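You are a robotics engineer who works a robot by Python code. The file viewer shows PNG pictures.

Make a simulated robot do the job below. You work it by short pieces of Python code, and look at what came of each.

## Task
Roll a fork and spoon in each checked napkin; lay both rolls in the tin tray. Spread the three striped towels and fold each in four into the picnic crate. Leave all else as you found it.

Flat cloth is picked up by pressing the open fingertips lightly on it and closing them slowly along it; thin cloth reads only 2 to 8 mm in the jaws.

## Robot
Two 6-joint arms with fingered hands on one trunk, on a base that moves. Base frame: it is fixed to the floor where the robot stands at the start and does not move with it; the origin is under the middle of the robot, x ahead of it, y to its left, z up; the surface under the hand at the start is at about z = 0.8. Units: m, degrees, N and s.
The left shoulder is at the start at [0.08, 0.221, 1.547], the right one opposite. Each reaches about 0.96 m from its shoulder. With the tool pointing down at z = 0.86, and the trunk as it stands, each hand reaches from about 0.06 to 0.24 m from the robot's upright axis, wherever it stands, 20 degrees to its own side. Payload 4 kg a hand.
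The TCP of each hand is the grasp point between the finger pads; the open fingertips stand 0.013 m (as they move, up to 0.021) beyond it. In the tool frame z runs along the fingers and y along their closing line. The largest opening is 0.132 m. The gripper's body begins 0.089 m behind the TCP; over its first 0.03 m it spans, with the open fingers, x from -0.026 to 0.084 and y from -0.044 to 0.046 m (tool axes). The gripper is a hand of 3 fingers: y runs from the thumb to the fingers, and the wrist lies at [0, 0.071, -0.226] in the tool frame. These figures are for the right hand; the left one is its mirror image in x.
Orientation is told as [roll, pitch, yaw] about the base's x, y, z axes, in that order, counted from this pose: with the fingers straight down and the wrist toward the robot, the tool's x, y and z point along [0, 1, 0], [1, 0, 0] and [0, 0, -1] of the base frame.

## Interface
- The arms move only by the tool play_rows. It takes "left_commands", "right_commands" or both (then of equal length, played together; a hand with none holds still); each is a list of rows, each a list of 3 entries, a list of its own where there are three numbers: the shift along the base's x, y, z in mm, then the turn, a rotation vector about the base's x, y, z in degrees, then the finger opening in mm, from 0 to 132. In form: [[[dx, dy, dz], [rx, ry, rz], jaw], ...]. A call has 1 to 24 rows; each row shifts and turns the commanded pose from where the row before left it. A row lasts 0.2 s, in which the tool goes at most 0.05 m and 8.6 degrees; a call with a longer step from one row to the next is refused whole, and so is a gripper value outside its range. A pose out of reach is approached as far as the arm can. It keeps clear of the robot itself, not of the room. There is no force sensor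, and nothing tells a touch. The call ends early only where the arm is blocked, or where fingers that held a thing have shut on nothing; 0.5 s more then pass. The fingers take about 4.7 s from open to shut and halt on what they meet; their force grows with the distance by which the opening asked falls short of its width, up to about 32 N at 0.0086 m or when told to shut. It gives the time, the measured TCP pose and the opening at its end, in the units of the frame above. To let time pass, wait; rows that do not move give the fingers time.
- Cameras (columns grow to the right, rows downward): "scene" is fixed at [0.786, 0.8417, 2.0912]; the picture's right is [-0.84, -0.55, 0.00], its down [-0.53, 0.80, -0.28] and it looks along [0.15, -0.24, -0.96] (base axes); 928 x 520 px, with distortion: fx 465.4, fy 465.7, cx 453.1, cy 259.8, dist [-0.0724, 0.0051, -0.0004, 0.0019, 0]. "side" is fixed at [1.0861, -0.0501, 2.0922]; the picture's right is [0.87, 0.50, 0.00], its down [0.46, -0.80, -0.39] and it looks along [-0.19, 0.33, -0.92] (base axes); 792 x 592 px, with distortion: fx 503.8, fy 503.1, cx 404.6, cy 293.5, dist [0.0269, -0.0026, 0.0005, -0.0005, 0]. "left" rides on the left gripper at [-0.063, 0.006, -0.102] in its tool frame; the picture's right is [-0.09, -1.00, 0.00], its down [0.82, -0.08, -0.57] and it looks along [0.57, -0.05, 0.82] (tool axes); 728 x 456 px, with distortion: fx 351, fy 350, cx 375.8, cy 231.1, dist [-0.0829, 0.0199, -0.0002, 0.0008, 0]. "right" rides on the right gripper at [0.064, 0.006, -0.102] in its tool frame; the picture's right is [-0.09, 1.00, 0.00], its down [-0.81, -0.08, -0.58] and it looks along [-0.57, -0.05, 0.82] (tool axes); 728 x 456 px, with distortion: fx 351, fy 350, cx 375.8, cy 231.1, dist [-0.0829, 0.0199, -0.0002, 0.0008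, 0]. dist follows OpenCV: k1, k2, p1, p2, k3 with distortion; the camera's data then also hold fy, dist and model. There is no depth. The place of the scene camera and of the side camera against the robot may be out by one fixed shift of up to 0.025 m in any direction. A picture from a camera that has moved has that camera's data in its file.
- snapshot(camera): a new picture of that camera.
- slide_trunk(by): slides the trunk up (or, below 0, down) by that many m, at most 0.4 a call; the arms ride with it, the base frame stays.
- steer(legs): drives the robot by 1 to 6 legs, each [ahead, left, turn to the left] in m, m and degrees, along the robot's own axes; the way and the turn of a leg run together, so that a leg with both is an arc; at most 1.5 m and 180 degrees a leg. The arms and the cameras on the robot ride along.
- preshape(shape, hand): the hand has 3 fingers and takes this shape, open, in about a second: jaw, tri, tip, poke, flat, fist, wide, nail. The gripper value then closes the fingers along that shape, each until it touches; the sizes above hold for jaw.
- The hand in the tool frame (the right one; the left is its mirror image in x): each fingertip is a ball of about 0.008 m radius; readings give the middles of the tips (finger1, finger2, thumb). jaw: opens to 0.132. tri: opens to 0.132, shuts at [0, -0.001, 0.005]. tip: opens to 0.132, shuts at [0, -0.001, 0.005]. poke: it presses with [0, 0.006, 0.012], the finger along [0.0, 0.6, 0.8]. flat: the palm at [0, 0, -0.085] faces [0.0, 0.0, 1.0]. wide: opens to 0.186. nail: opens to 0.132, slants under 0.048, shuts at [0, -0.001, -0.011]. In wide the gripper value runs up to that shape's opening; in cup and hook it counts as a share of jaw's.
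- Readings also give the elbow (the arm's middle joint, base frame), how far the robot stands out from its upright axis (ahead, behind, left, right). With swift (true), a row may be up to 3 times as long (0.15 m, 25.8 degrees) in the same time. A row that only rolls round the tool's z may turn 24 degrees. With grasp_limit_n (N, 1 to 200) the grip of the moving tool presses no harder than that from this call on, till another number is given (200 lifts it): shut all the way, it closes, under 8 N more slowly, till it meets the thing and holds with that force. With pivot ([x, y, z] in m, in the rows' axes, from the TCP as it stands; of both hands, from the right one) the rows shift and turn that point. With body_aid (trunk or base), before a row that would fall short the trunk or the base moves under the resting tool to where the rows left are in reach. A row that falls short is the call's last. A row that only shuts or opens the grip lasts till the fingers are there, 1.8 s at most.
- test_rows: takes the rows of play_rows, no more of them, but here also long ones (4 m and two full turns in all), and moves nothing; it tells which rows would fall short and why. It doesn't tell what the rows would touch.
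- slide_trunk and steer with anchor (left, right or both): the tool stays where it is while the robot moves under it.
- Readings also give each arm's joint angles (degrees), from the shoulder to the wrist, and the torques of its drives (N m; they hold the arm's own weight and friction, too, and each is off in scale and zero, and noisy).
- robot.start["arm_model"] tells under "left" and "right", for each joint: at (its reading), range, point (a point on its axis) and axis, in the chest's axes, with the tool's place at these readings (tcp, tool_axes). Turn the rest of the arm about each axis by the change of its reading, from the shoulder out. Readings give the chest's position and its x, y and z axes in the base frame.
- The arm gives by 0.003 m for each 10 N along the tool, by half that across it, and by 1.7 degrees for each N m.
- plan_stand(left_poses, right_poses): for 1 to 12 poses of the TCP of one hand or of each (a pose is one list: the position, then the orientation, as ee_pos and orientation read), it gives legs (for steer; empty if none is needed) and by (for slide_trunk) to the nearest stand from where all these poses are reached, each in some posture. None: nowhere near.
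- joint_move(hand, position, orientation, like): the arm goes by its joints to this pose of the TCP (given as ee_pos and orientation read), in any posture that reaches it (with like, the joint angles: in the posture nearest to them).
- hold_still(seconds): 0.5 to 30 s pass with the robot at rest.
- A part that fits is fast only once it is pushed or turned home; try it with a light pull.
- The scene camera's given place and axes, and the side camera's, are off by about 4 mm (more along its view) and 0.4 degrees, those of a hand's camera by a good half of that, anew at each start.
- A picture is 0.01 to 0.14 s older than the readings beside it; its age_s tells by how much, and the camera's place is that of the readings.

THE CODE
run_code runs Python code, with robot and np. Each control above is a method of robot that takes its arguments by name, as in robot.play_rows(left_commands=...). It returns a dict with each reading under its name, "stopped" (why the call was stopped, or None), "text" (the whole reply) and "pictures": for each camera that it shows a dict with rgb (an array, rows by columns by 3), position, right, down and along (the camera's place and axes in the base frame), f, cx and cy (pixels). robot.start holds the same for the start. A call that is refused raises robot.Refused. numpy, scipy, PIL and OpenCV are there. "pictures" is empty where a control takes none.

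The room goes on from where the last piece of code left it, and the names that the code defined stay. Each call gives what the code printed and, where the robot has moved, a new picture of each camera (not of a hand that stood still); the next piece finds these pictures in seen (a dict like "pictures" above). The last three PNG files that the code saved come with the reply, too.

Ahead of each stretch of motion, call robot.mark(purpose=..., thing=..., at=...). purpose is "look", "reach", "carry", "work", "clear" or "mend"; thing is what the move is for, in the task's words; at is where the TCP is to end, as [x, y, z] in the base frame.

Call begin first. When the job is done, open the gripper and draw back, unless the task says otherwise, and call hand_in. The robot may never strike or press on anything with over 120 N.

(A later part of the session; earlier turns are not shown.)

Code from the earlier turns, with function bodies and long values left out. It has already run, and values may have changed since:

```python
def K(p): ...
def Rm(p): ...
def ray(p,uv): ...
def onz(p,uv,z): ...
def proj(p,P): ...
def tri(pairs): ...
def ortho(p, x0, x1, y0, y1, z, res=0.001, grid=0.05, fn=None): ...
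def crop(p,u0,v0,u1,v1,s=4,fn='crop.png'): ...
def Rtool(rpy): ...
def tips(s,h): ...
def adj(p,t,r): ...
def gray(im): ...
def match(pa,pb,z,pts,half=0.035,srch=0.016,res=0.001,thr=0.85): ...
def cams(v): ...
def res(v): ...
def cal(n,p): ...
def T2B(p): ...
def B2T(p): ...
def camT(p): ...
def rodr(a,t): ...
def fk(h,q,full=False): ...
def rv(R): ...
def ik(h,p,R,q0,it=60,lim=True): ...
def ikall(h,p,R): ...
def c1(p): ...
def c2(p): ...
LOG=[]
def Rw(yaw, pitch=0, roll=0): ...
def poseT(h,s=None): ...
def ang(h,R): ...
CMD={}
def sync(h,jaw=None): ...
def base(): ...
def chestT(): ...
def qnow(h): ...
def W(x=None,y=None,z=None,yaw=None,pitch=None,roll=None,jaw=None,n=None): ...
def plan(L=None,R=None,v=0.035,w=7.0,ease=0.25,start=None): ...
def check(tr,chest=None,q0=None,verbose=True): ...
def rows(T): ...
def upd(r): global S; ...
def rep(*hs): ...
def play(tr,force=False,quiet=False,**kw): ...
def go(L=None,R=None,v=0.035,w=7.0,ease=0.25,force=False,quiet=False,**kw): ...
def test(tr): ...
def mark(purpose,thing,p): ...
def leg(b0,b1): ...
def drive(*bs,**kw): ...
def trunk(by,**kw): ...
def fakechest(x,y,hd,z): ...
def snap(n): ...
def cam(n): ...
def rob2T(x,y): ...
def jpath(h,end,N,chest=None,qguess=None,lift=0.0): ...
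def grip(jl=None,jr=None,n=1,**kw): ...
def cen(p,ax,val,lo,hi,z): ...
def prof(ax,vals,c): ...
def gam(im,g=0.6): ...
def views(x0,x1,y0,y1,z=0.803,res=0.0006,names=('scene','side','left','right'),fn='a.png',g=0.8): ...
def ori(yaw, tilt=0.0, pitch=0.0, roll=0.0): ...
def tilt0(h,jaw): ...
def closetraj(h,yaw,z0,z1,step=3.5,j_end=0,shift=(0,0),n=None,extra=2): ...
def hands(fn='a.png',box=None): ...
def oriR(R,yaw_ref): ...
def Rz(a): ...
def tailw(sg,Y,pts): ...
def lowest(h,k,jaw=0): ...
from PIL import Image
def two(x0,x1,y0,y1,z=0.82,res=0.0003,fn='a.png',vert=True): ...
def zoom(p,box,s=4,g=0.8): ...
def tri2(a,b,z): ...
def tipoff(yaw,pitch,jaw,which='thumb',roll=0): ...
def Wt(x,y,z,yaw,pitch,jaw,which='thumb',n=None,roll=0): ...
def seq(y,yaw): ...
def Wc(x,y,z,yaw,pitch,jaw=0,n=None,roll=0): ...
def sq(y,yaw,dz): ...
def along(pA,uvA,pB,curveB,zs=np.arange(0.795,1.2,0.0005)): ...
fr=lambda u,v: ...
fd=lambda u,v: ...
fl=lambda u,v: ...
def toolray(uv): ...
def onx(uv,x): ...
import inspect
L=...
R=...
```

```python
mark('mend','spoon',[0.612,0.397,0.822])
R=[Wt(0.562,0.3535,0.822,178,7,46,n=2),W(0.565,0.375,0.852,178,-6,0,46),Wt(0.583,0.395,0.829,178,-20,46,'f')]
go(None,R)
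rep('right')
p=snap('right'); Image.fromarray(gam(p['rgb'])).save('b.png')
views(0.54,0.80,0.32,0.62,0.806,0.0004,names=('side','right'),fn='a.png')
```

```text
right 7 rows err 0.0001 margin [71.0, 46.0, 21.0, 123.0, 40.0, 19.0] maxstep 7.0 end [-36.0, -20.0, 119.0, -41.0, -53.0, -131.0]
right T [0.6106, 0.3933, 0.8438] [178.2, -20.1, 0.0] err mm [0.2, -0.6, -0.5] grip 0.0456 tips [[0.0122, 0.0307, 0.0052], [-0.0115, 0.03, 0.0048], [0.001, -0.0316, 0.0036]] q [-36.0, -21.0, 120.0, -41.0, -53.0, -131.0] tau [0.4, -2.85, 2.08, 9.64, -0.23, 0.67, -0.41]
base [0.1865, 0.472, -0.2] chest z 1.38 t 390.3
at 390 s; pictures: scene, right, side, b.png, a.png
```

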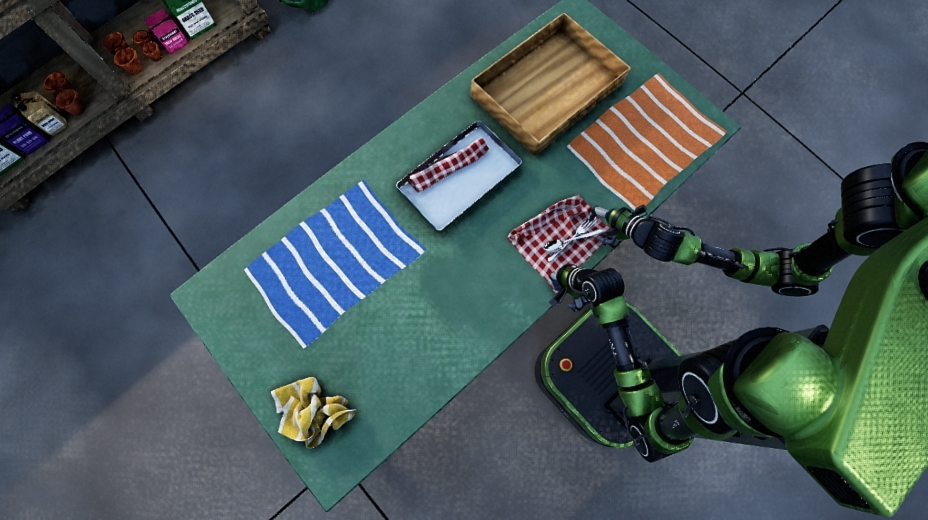

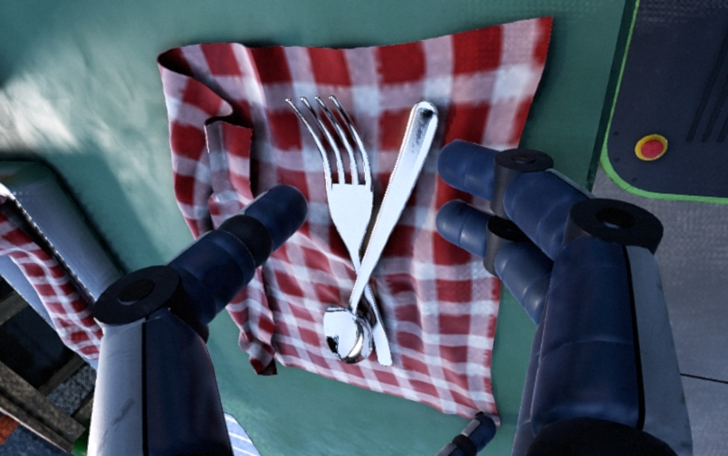

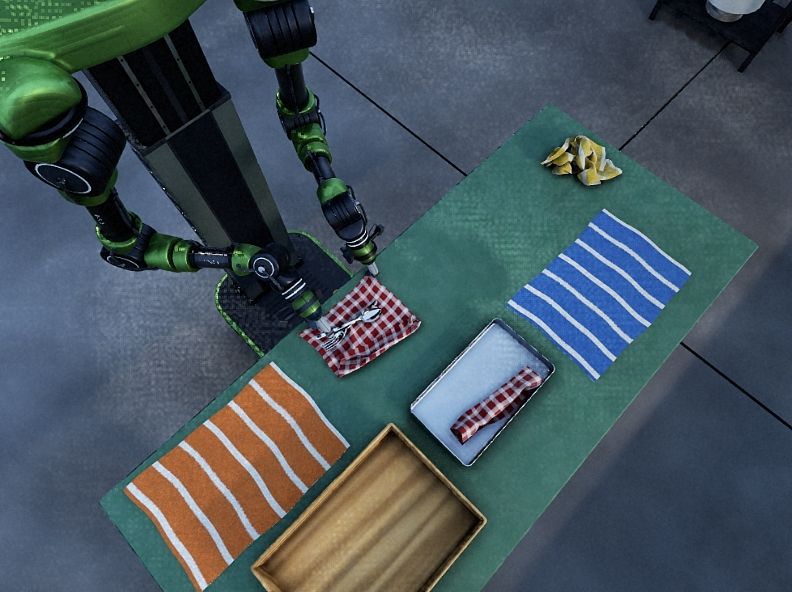

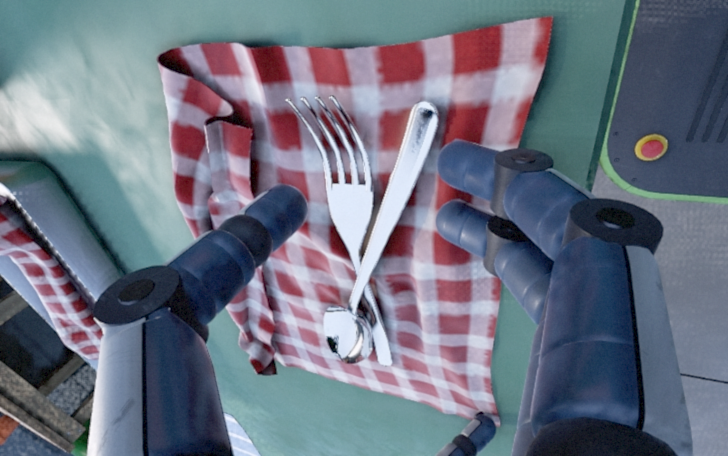

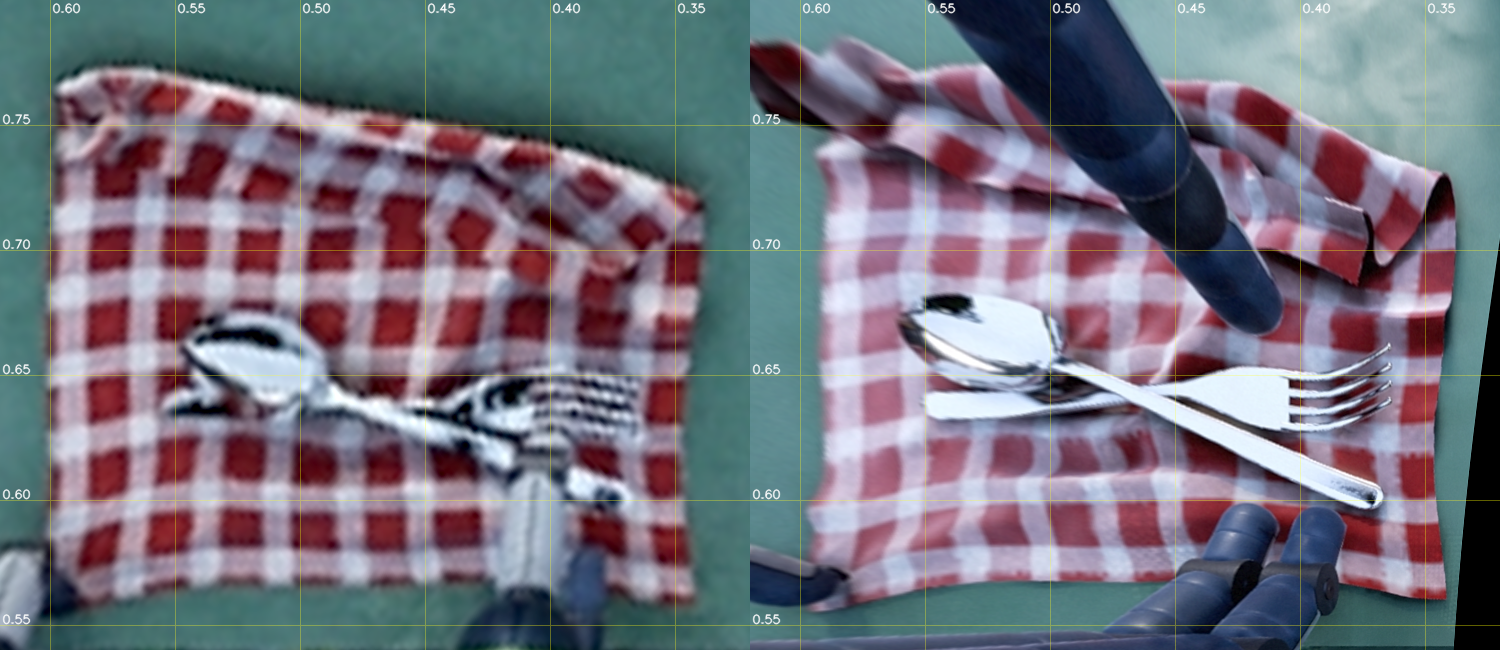

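```python
R=[Wt(0.585,0.395,0.8125,178,-20,46,'f',n=2),Wt(0.592,0.395,0.8118,178,-20,46,'f',n=1.5),Wt(0.614,0.396,0.8118,178,-20,46,'f',n=4),Wt(0.614,0.396,0.8118,178,-20,46,'f',n=1),
   Wt(0.609,0.396,0.822,178,-19,46,'f',n=1.5),Wt(0.615,0.393,0.845,178,-15,42,'f',n=2),W(0.675,0.385,0.862,178,-4,0,30,n=3)]
go(None,R)
rep('right')
p=snap('right'); Image.fromarray(gam(p['rgb'])).save('b.png')
views(0.54,0.80,0.32,0.62,0.806,0.0004,names=('side','right'),fn='a.png')
```

```text
right 18 rows err 0.0001 margin [71.0, 46.0, 28.0, 122.0, 46.0, 17.0] maxstep 4.0 end [-23.0, -3.0, 112.0, -18.0, -69.0, -155.0]
right T [0.6752, 0.3847, 0.8613] [177.9, -4.2, -0.1] err mm [0.2, -0.3, -0.7] grip 0.0289 tips [[0.0125, 0.0219, 0.0047], [-0.0117, 0.0218, 0.0058], [0.0002, -0.0231, 0.0042]] q [-23.0, -4.0, 113.0, -18.0, -69.0, -154.0] tau [-1.08, 0.83, 1.58, 9.53, -0.24, 0.42, -0.28]
base [0.1865, 0.472, -0.2] chest z 1.38 t 394.5
at 395 s; pictures: scene, right, side, b.png, a.png
```

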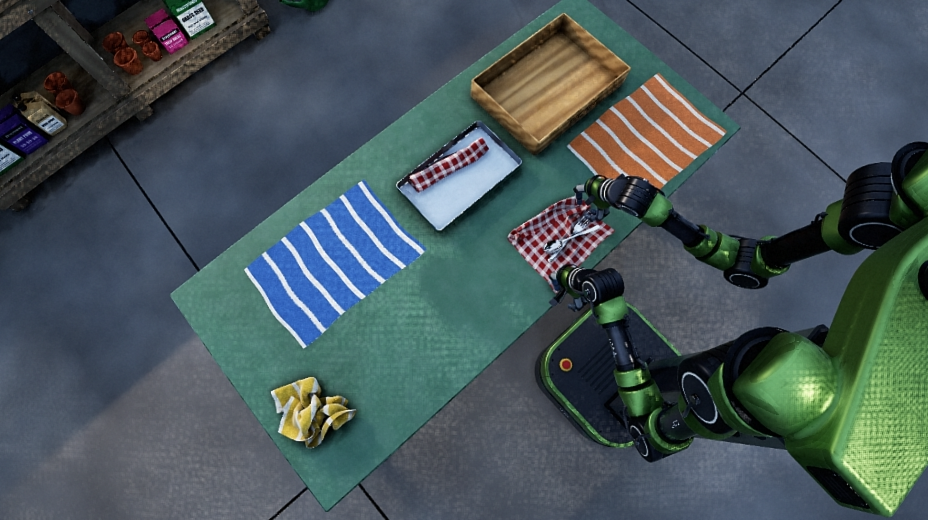

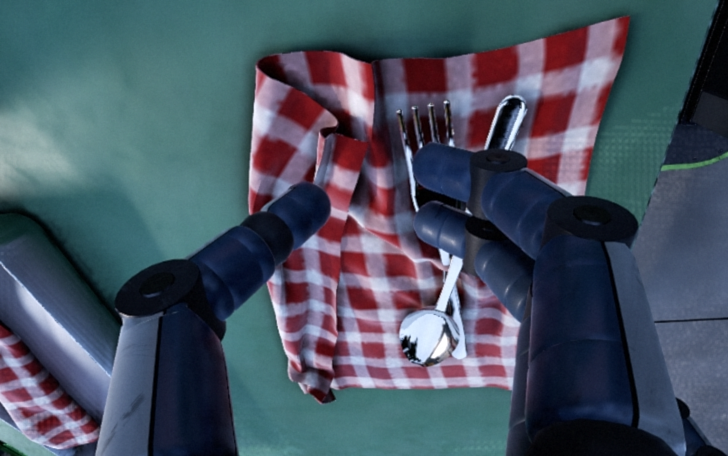

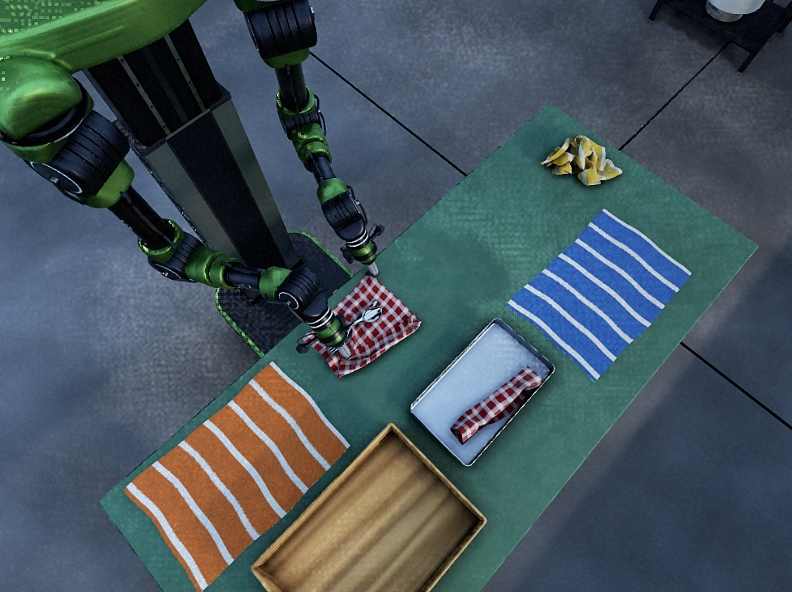

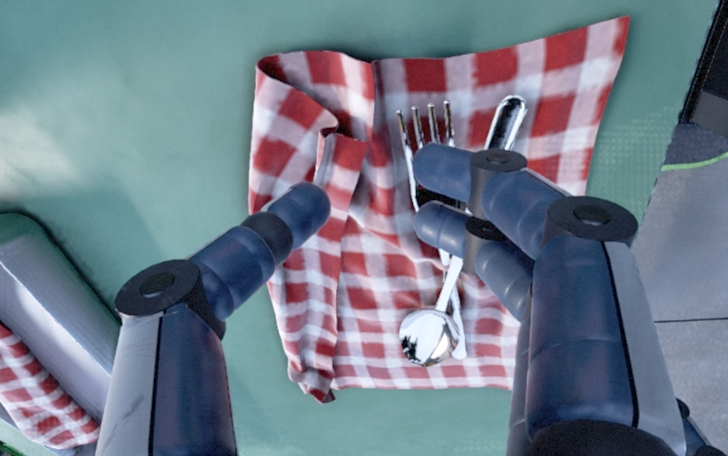

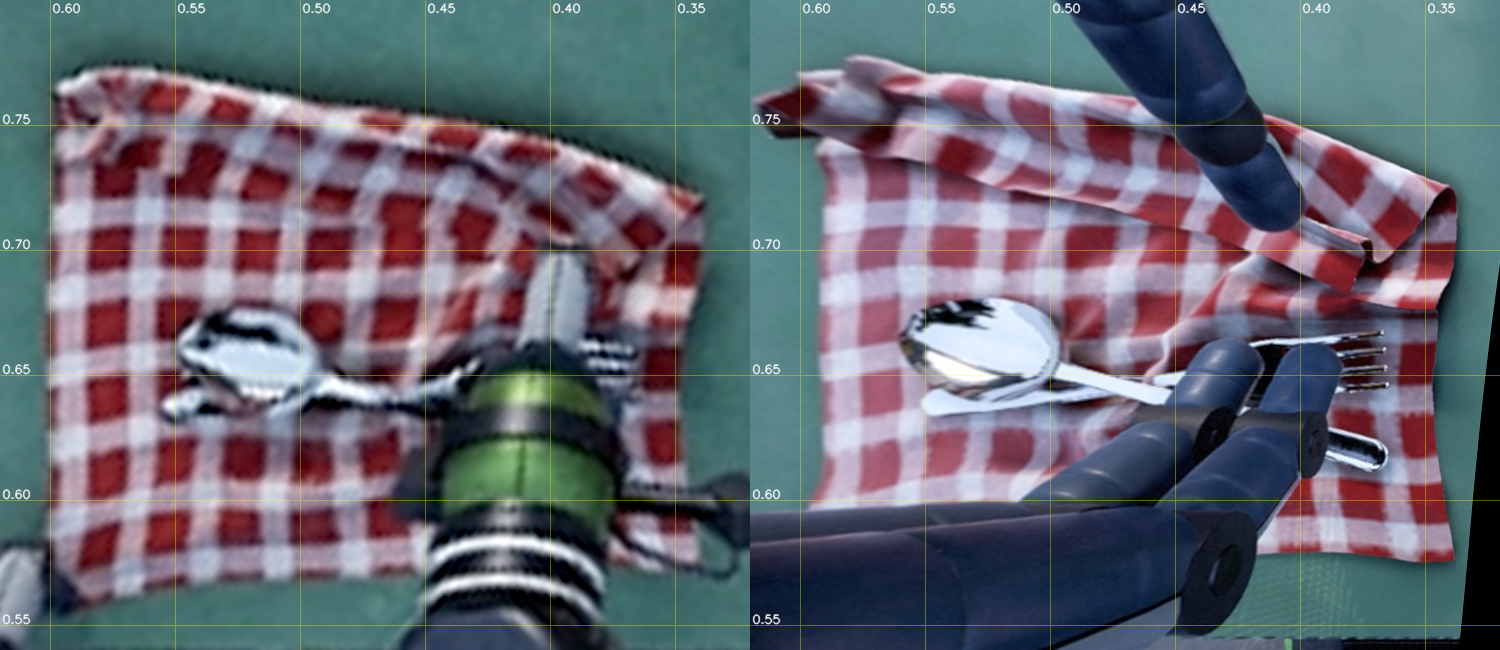

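```python
pR1=snap('right')
mark('mend','checked napkin',[0.735,0.59,0.875])
L=[Wt(0.562,0.5965,0.822,-180,7,46,n=2),W(0.58,0.596,0.862,-178,2,0,44),W(0.715,0.59,0.878,-175,-2,0,40)]
go(L,None)
pL1=snap('left')
Image.fromarray(np.hstack([gam(np.asarray(Image.fromarray(pL1['rgb']).resize((1092,684),Image.LANCZOS))),gam(np.asarray(Image.fromarray(pR1['rgb'][:,200:560]).resize((540,684),Image.LANCZOS)))])).save('b.png')
views(0.60,0.82,0.32,0.64,0.81,0.0004,names=('side','scene','left','right'),fn='a.png')
```

```text
left 9 rows err 0.0001 margin [84.0, 46.0, 21.0, 149.0, 40.0, 12.0] maxstep 5.0 end [-16.0, 3.0, 109.0, -14.0, -72.0, -160.0]
at 397 s; pictures: scene, left, side, b.png, a.png
```

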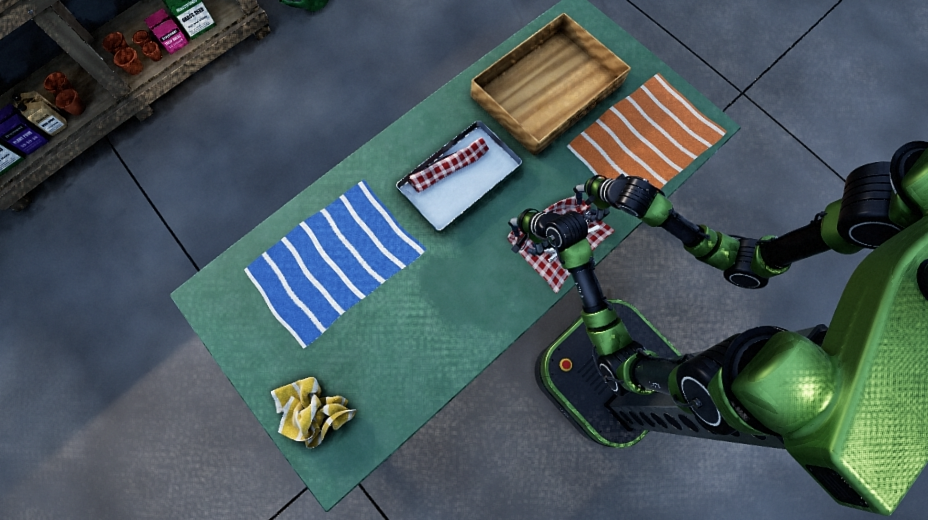

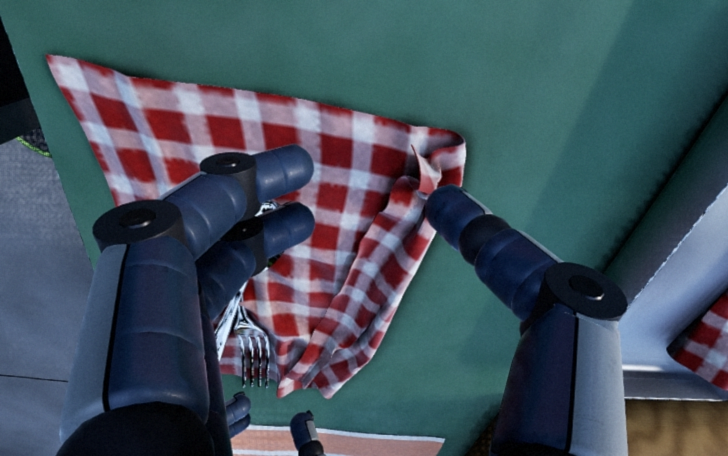

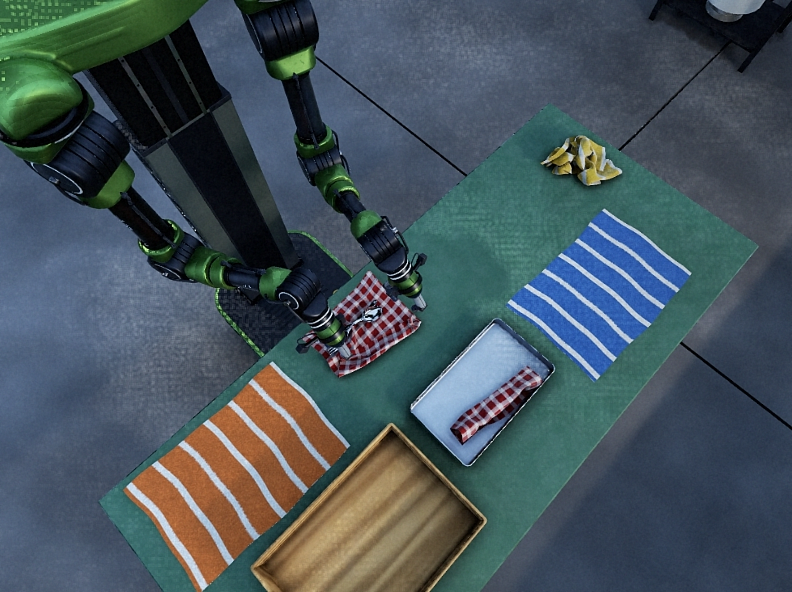

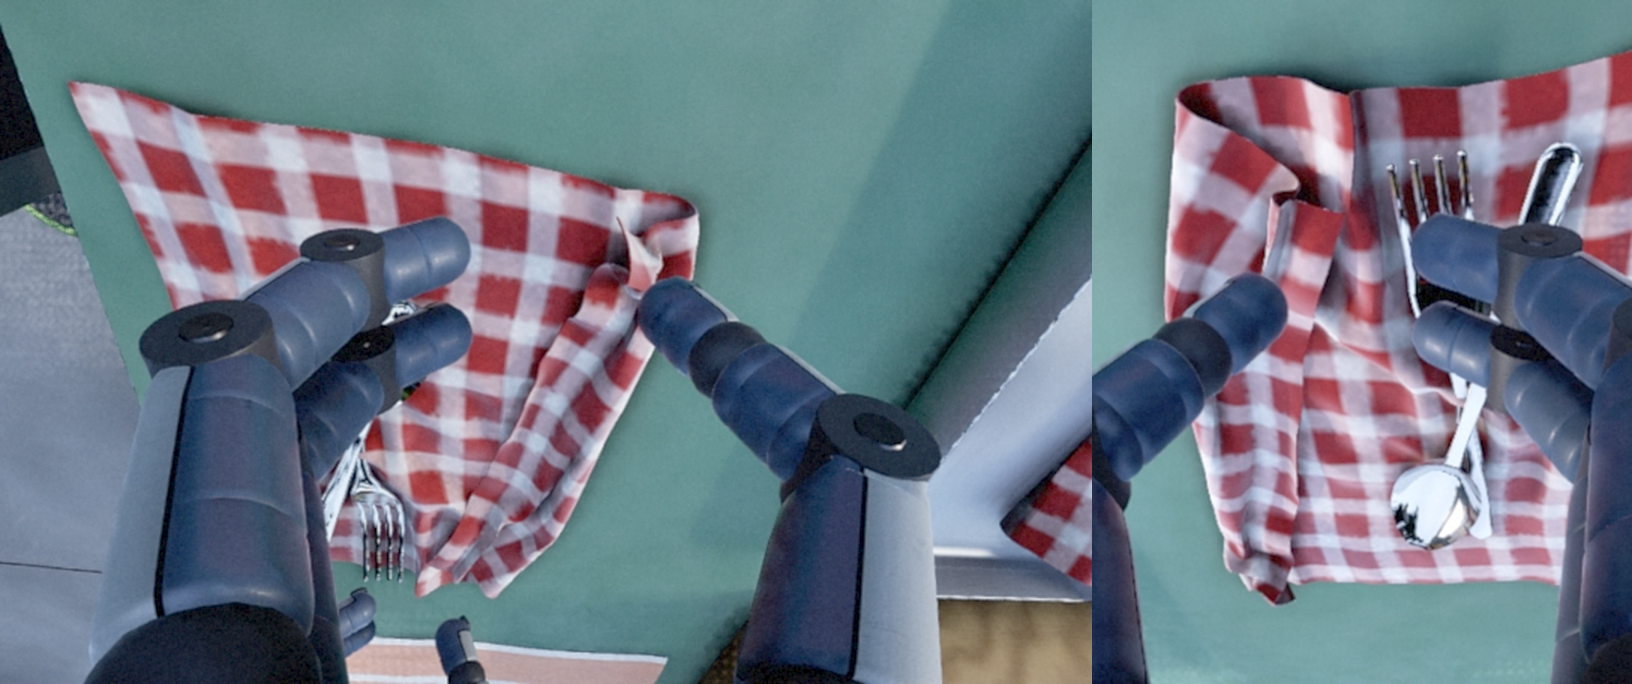

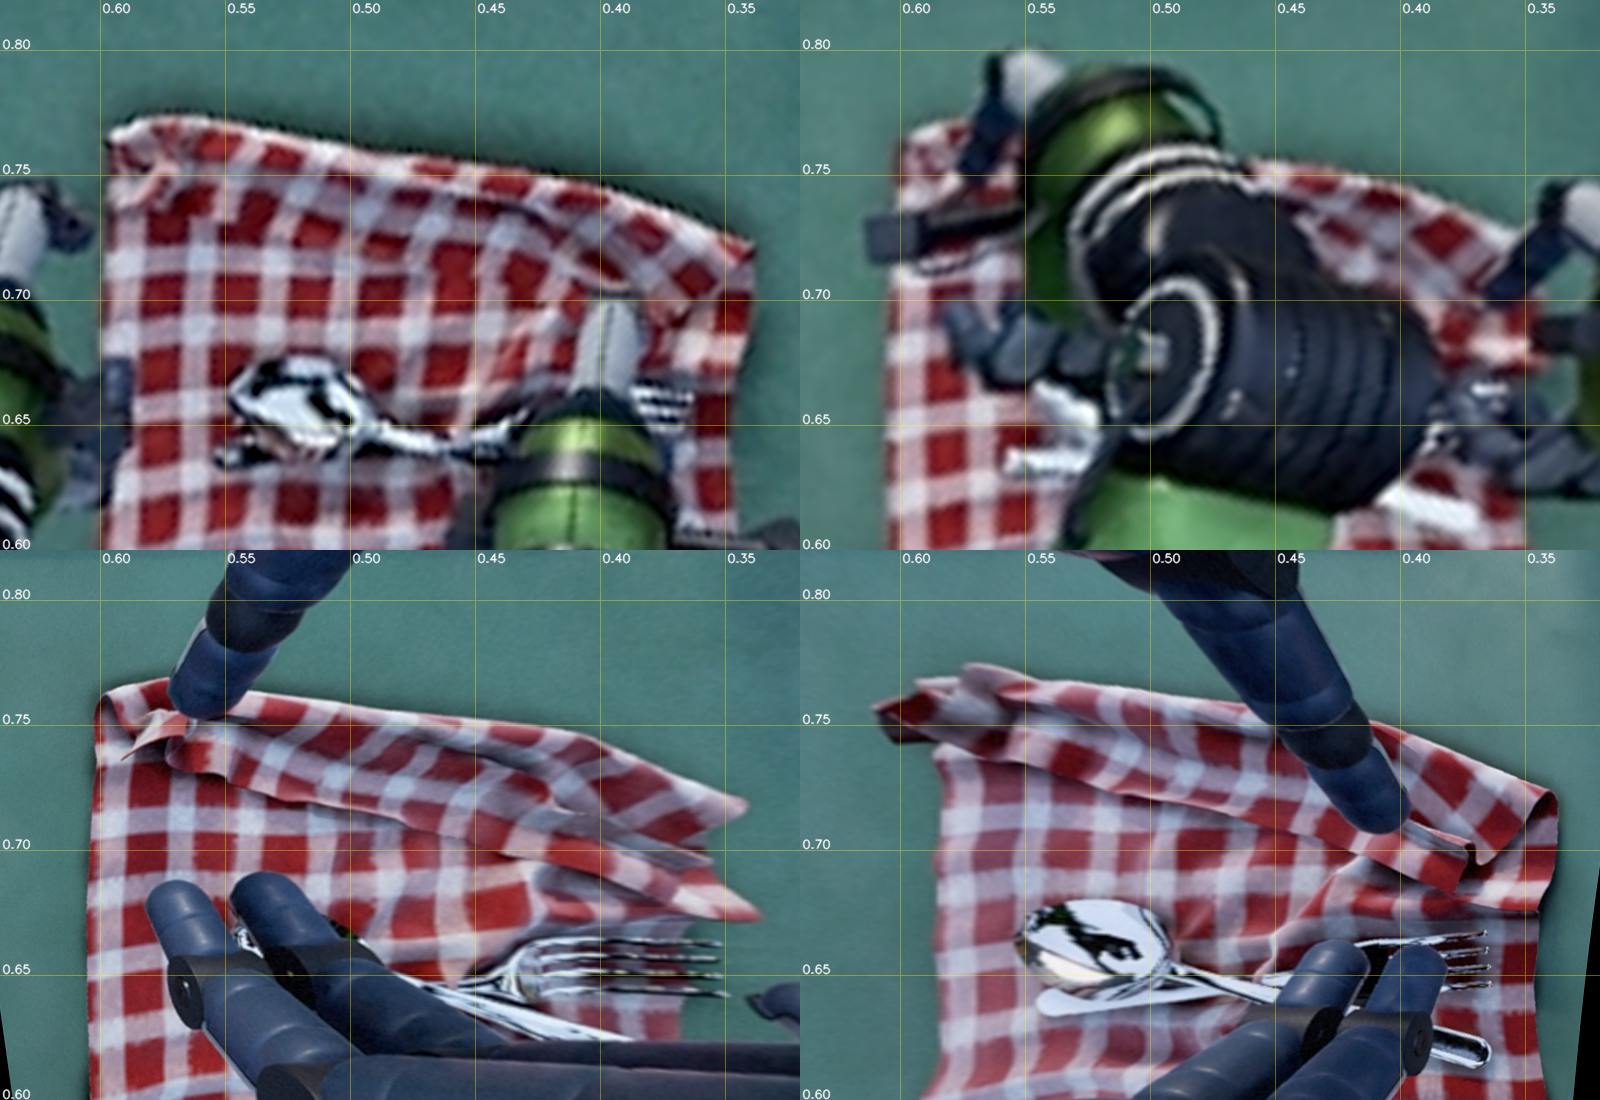

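```python
mark('mend','checked napkin',[0.76,0.374,0.812])
yl,yr=-175,166
ul=np.array([np.cos(np.radians(yl+180)),np.sin(np.radians(yl+180))]);ur=np.array([np.cos(np.radians(yr-180)),np.sin(np.radians(yr-180))])
cl=np.array([0.742,0.566])-ul*0.018; cr=np.array([0.726,0.384])-ur*0.018
L=[W(cl[0],cl[1],0.862,yl,0,0,20),W(cl[0],cl[1],0.85,yl,0,0,20),W(cl[0],cl[1],0.84,yl,0,0,20),W(cl[0],cl[1],0.825,jaw=20,**ori(yl,tilt0('left',20))),W(cl[0],cl[1],0.812,jaw=20,n=3,**ori(yl,tilt0('left',20)))]
R=[Wt(0.695,0.391,0.832,yr,27,20),Wt(0.695,0.391,0.8095,yr,27,20,n=3),Wt(0.695,0.391,0.809,yr,27,20,n=1),Wt(0.722,0.385,0.809,yr,20,20,n=3),W(cr[0],cr[1],0.812,jaw=20,n=3,**ori(yr,tilt0('right',20)))]
go(L,R)
rep()
hands('b.png')
views(0.60,0.86,0.32,0.64,0.806,0.0005,names=('side','scene','left','right'),fn='a.png')
```

```text
left 21 rows err 0.0001 margin [88.0, 69.0, 38.0, 148.0, 42.0, 12.0] maxstep 1.0 end [-18.0, 6.0, 95.0, -15.0, -67.0, -155.0]
right 21 rows err 0.0001 margin [84.0, 63.0, 35.0, 141.0, 20.0, 17.0] maxstep 7.0 end [-22.0, 5.0, 96.0, -23.0, -70.0, -142.0]
arm gap (axes) 0.154
left T [0.7249, 0.5642, 0.8149] [-175.1, 2.2, -0.3] err mm [0.8, -0.2, 2.9] grip 0.0199 tips [[-0.012, 0.0185, 0.0046], [0.0114, 0.0178, 0.0052], [0.0, -0.0181, 0.0035]] q [-18.0, 6.0, 96.0, -15.0, -67.0, -155.0] tau [1.35, 7.17, 0.25, 4.15, 0.25, 0.05, 0.11]
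right T [0.7093, 0.389, 0.8152] [166.2, 0.7, 0.3] err mm [0.7, 0.7, 3.2] grip 0.0222 tips [[0.012, 0.0177, 0.0054], [-0.0113, 0.0181, 0.0051], [0.0004, -0.0215, 0.0043]] q [-22.0, 4.0, 98.0, -23.0, -70.0, -142.0] tau [-0.34, 0.24, 0.78, 5.16, -0.04, 0.34, -0.31]
base [0.1865, 0.472, -0.2] chest z 1.3801 t 401.9
at 403 s; pictures: scene, right, left, side, b.png, a.png
```

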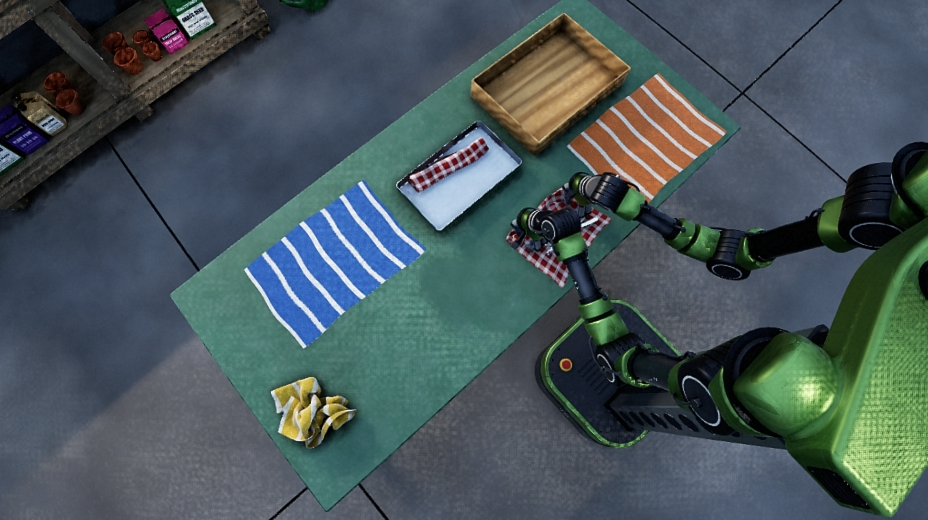

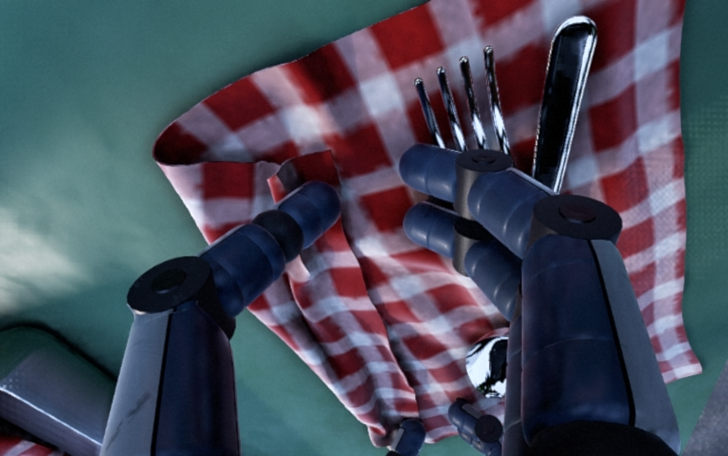

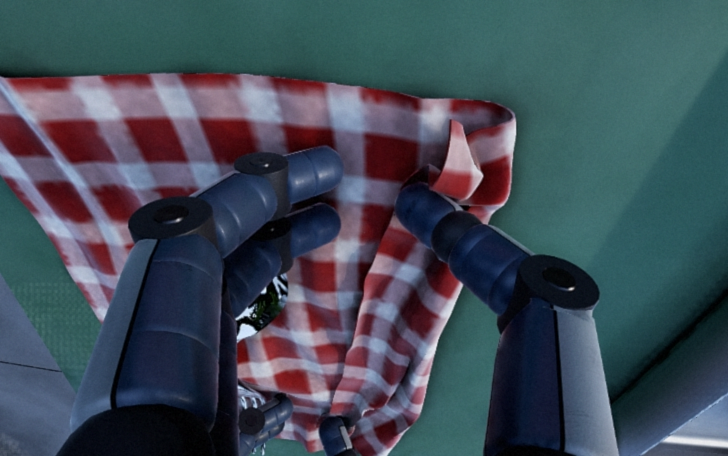

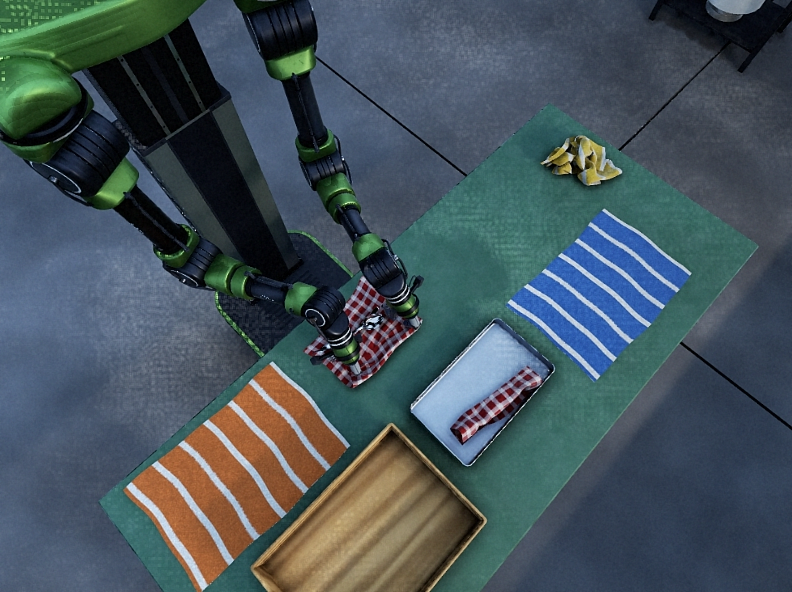

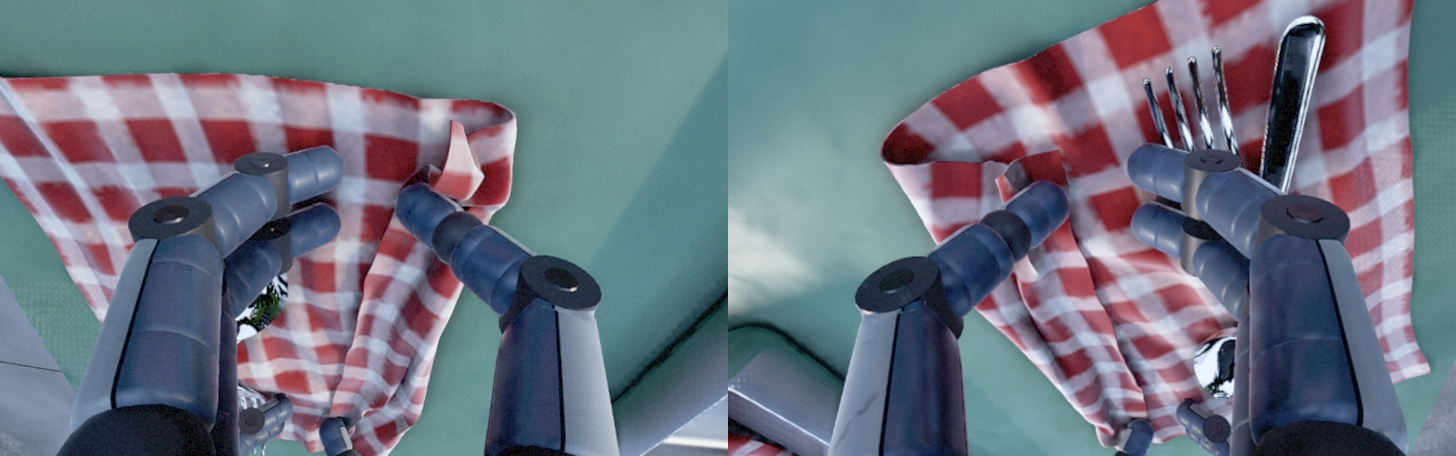

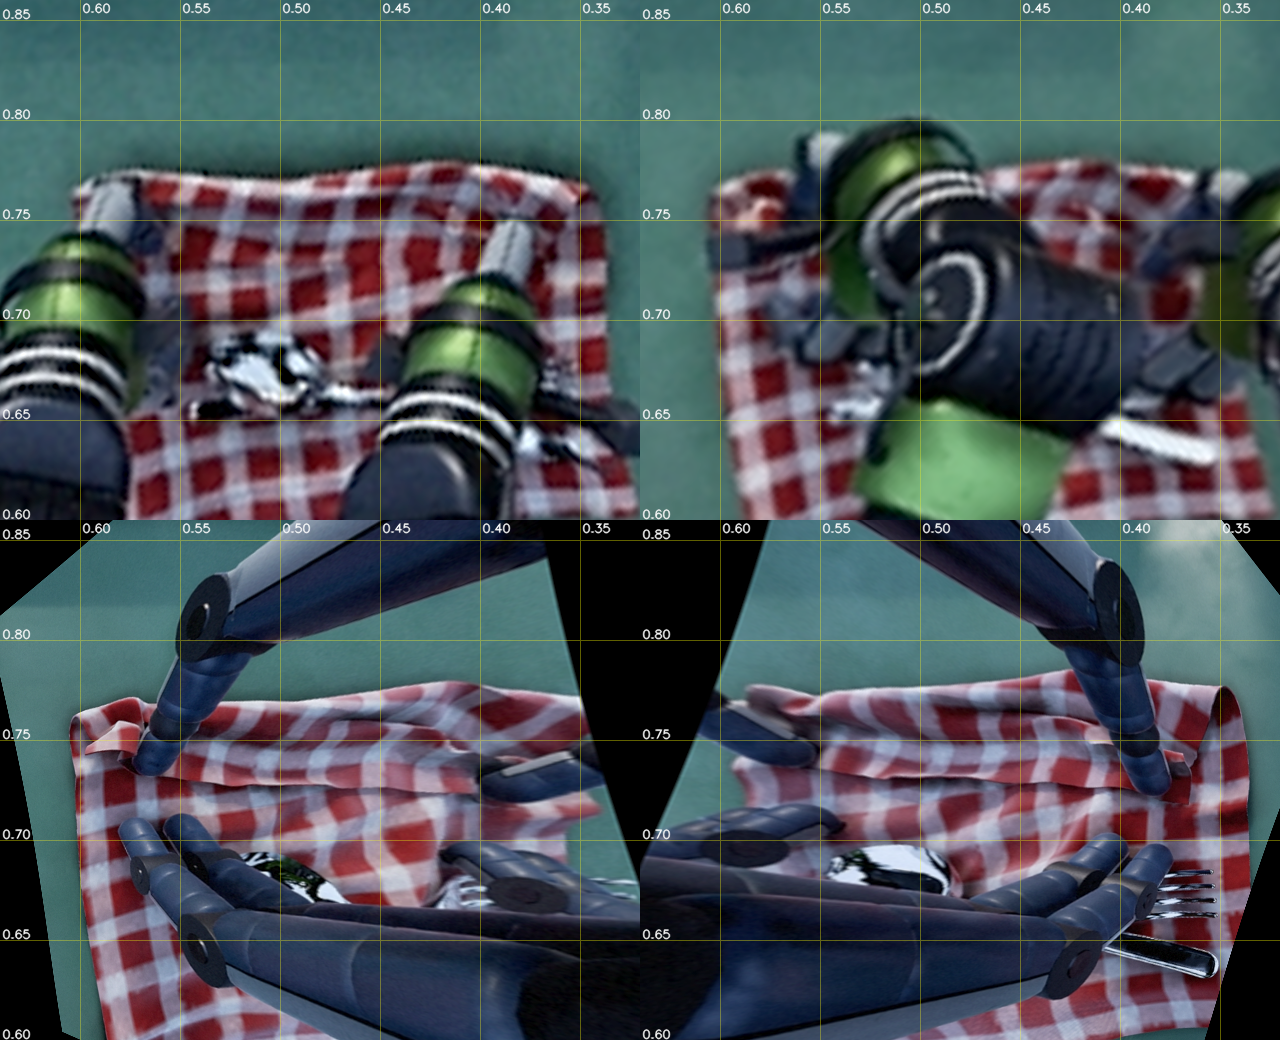

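```python
n=21
tl=closetraj('left',yl,0.812,0.812,j_end=112,shift=tuple(ul*0.046),n=n)
tr_=closetraj('right',yr,0.812,0.812,j_end=126,shift=tuple(ur*0.053),n=n)
play({'left':tl,'right':tr_})
rep()
views(0.55,0.88,0.30,0.64,0.803,0.0005,names=('side','scene','left','right'),fn='a.png')
```

```text
left 23 rows err 0.0001 margin [89.0, 72.0, 52.0, 149.0, 48.0, 16.0] maxstep 0.0 end [-16.0, 12.0, 87.0, -15.0, -63.0, -156.0]
right 23 rows err 0.0001 margin [85.0, 71.0, 51.0, 141.0, 45.0, 28.0] maxstep 0.0 end [-19.0, 11.0, 88.0, -22.0, -65.0, -144.0]
arm gap (axes) 0.156
left T [0.7714, 0.568, 0.8132] [-175.3, 1.1, -0.3] err mm [1.5, -0.4, 1.2] grip 0.1123 tips [[-0.0119, 0.0642, 0.0056], [0.012, 0.0632, 0.0052], [-0.0002, -0.0676, 0.0039]] q [-16.0, 12.0, 88.0, -14.0, -63.0, -157.0] tau [2.04, 11.26, -0.34, 4.66, -0.11, 0.04, 0.11]
right T [0.7599, 0.3761, 0.8136] [165.8, 0.0, 0.2] err mm [-0.1, 0.5, 1.6] grip 0.1213 tips [[0.0121, 0.067, 0.0067], [-0.0114, 0.0686, 0.0066], [0.0001, -0.0641, 0.0061]] q [-19.0, 10.0, 90.0, -22.0, -66.0, -144.0] tau [-0.97, 2.87, 1.16, 7.51, -0.33, 0.37, -0.4]
base [0.1865, 0.472, -0.2] chest z 1.38 t 408.1
at 410 s; pictures: scene, right, left, side, a.png
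```

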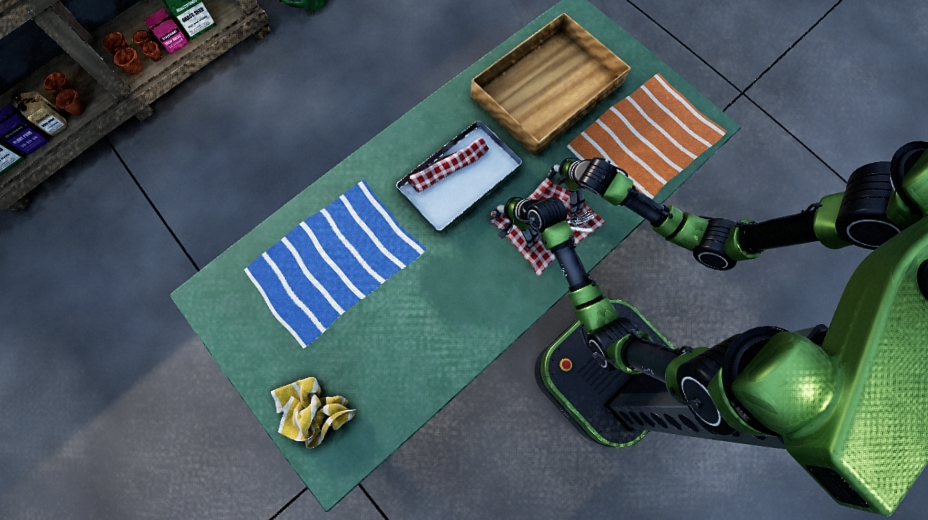

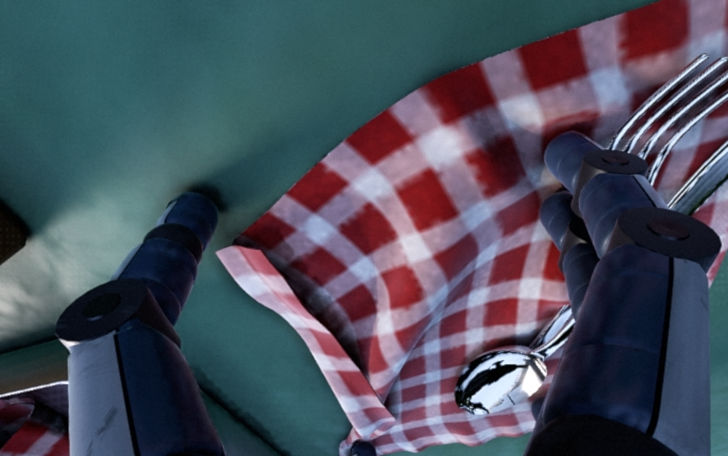

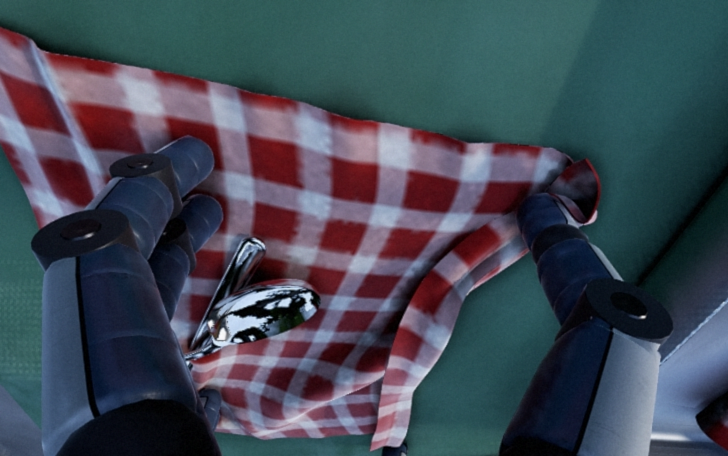

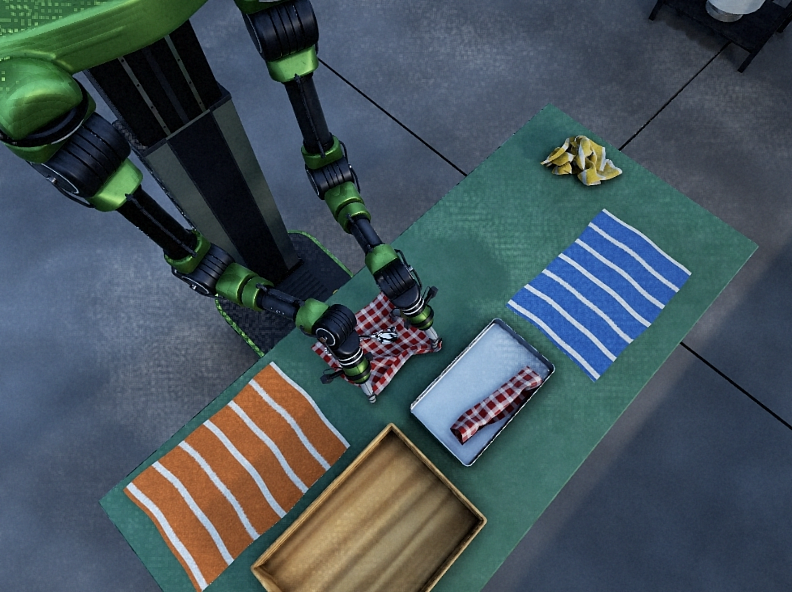

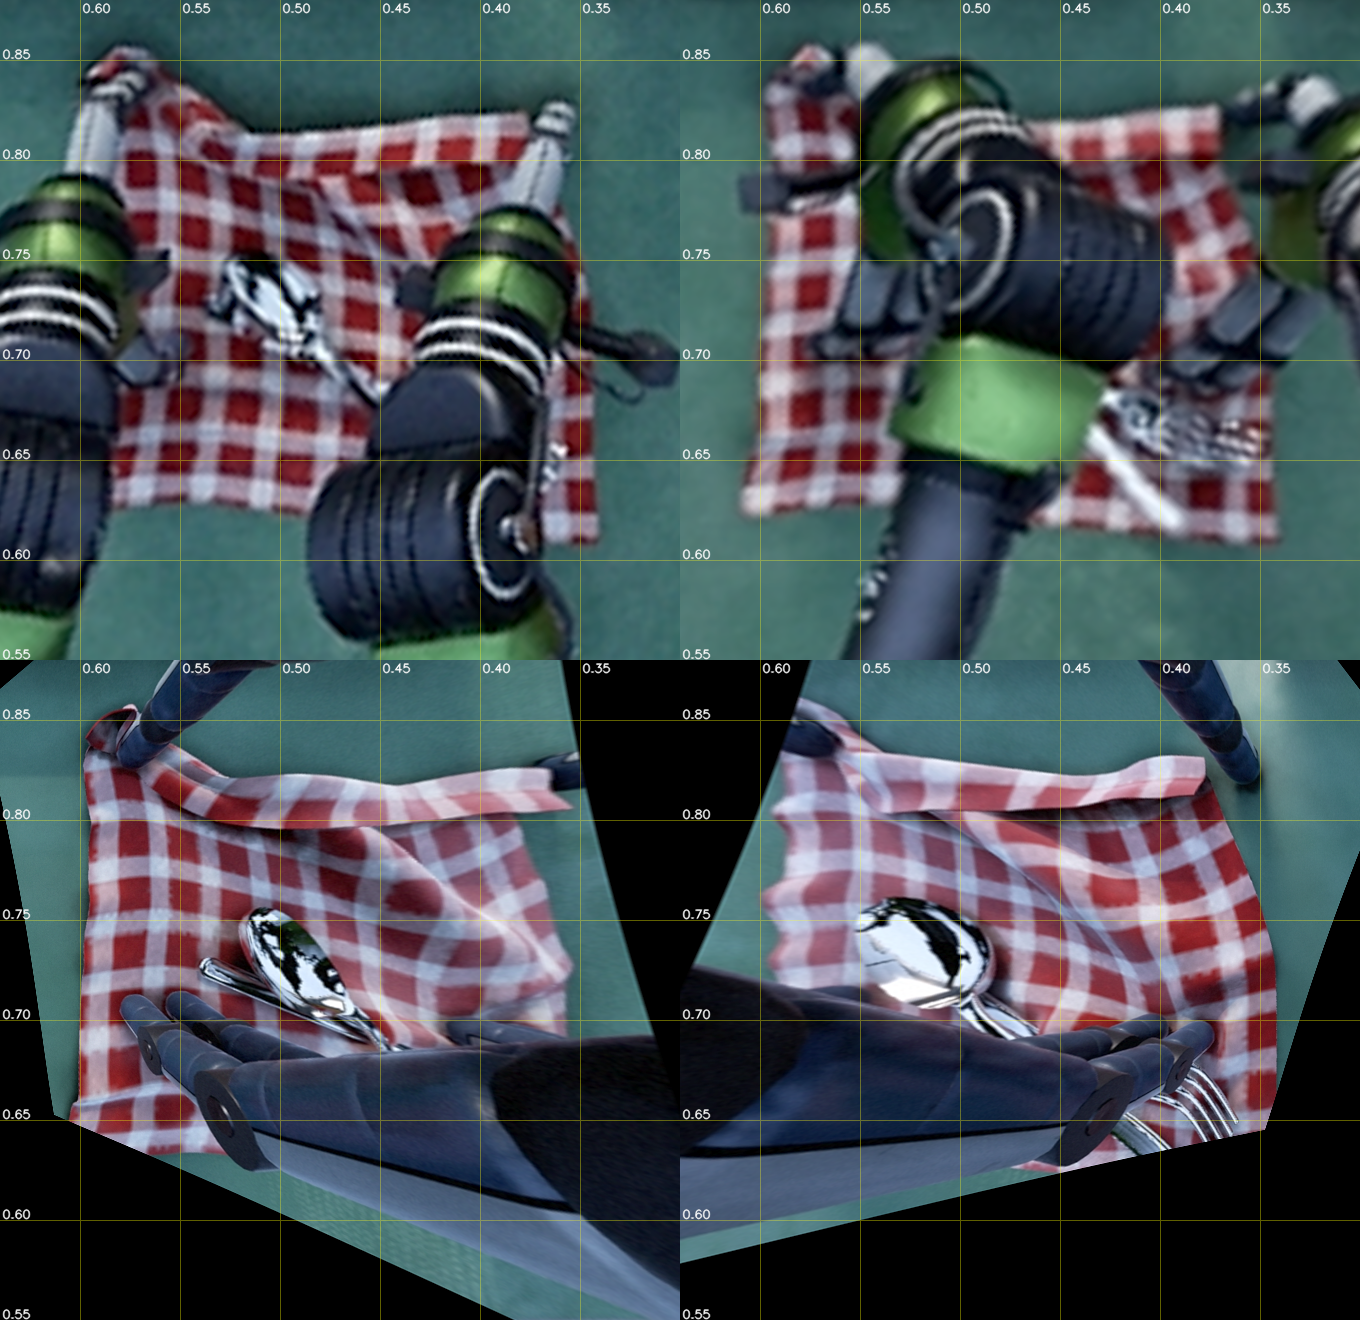

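```python
c=CMD['left'].copy()
go([W(c[0],c[1],0.8112,jaw=112,n=2,**ori(yl,tilt0('left',112)-1.4)),W(c[0]+0.004,c[1]+0.0004,0.8112,jaw=122,n=2,**ori(yl,tilt0('left',122)-1.3)),W(c[0]+0.009,c[1]+0.001,0.8112,jaw=132,n=2,**ori(yl,tilt0('left',132)-1.2)),W(c[0]+0.010,c[1]+0.001,0.8112,n=2)],None,ease=0)
rep('left')
go([W(0.783,0.569,0.835,jaw=132,n=2),W(0.765,0.60,0.885,yl,0,0,100,n=3)],[W(0.76,0.375,0.835,n=2),W(0.735,0.36,0.885,172,0,0,100,n=3)])
views(0.58,0.90,0.32,0.64,0.803,0.0005,names=('side','scene','left','right'),fn='a.png')
```

```text
left 8 rows err 0.0001 margin [91.0, 77.0, 59.0, 149.0, 52.0, 16.0] maxstep 1.0 end [-16.0, 13.0, 86.0, -15.0, -61.0, -156.0]
left T [0.7809, 0.5693, 0.8125] [-175.1, -0.0, -0.3] err mm [1.0, -0.1, 1.3] grip 0.1318 tips [[-0.0123, 0.0752, 0.0047], [0.0119, 0.0752, 0.0056], [0.0001, -0.0765, 0.0047]] q [-16.0, 12.0, 87.0, -15.0, -62.0, -156.0] tau [1.93, 11.98, 0.2, 5.46, -0.1, 0.37, 0.02]
base [0.1865, 0.472, -0.2] chest z 1.38 t 412.0
left 6 rows err 0.0001 margin [91.0, 77.0, 47.0, 149.0, 42.0, 9.0] maxstep 4.0 end [-13.0, 11.0, 100.0, -12.0, -73.0, -163.0]
right 6 rows err 0.0001 margin [88.0, 74.0, 42.0, 142.0, 39.0, 15.0] maxstep 5.0 end [-17.0, 8.0, 105.0, -16.0, -76.0, -157.0]
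arm gap (axes) 0.172
at 415 s; pictures: scene, right, left, side, a.png
```

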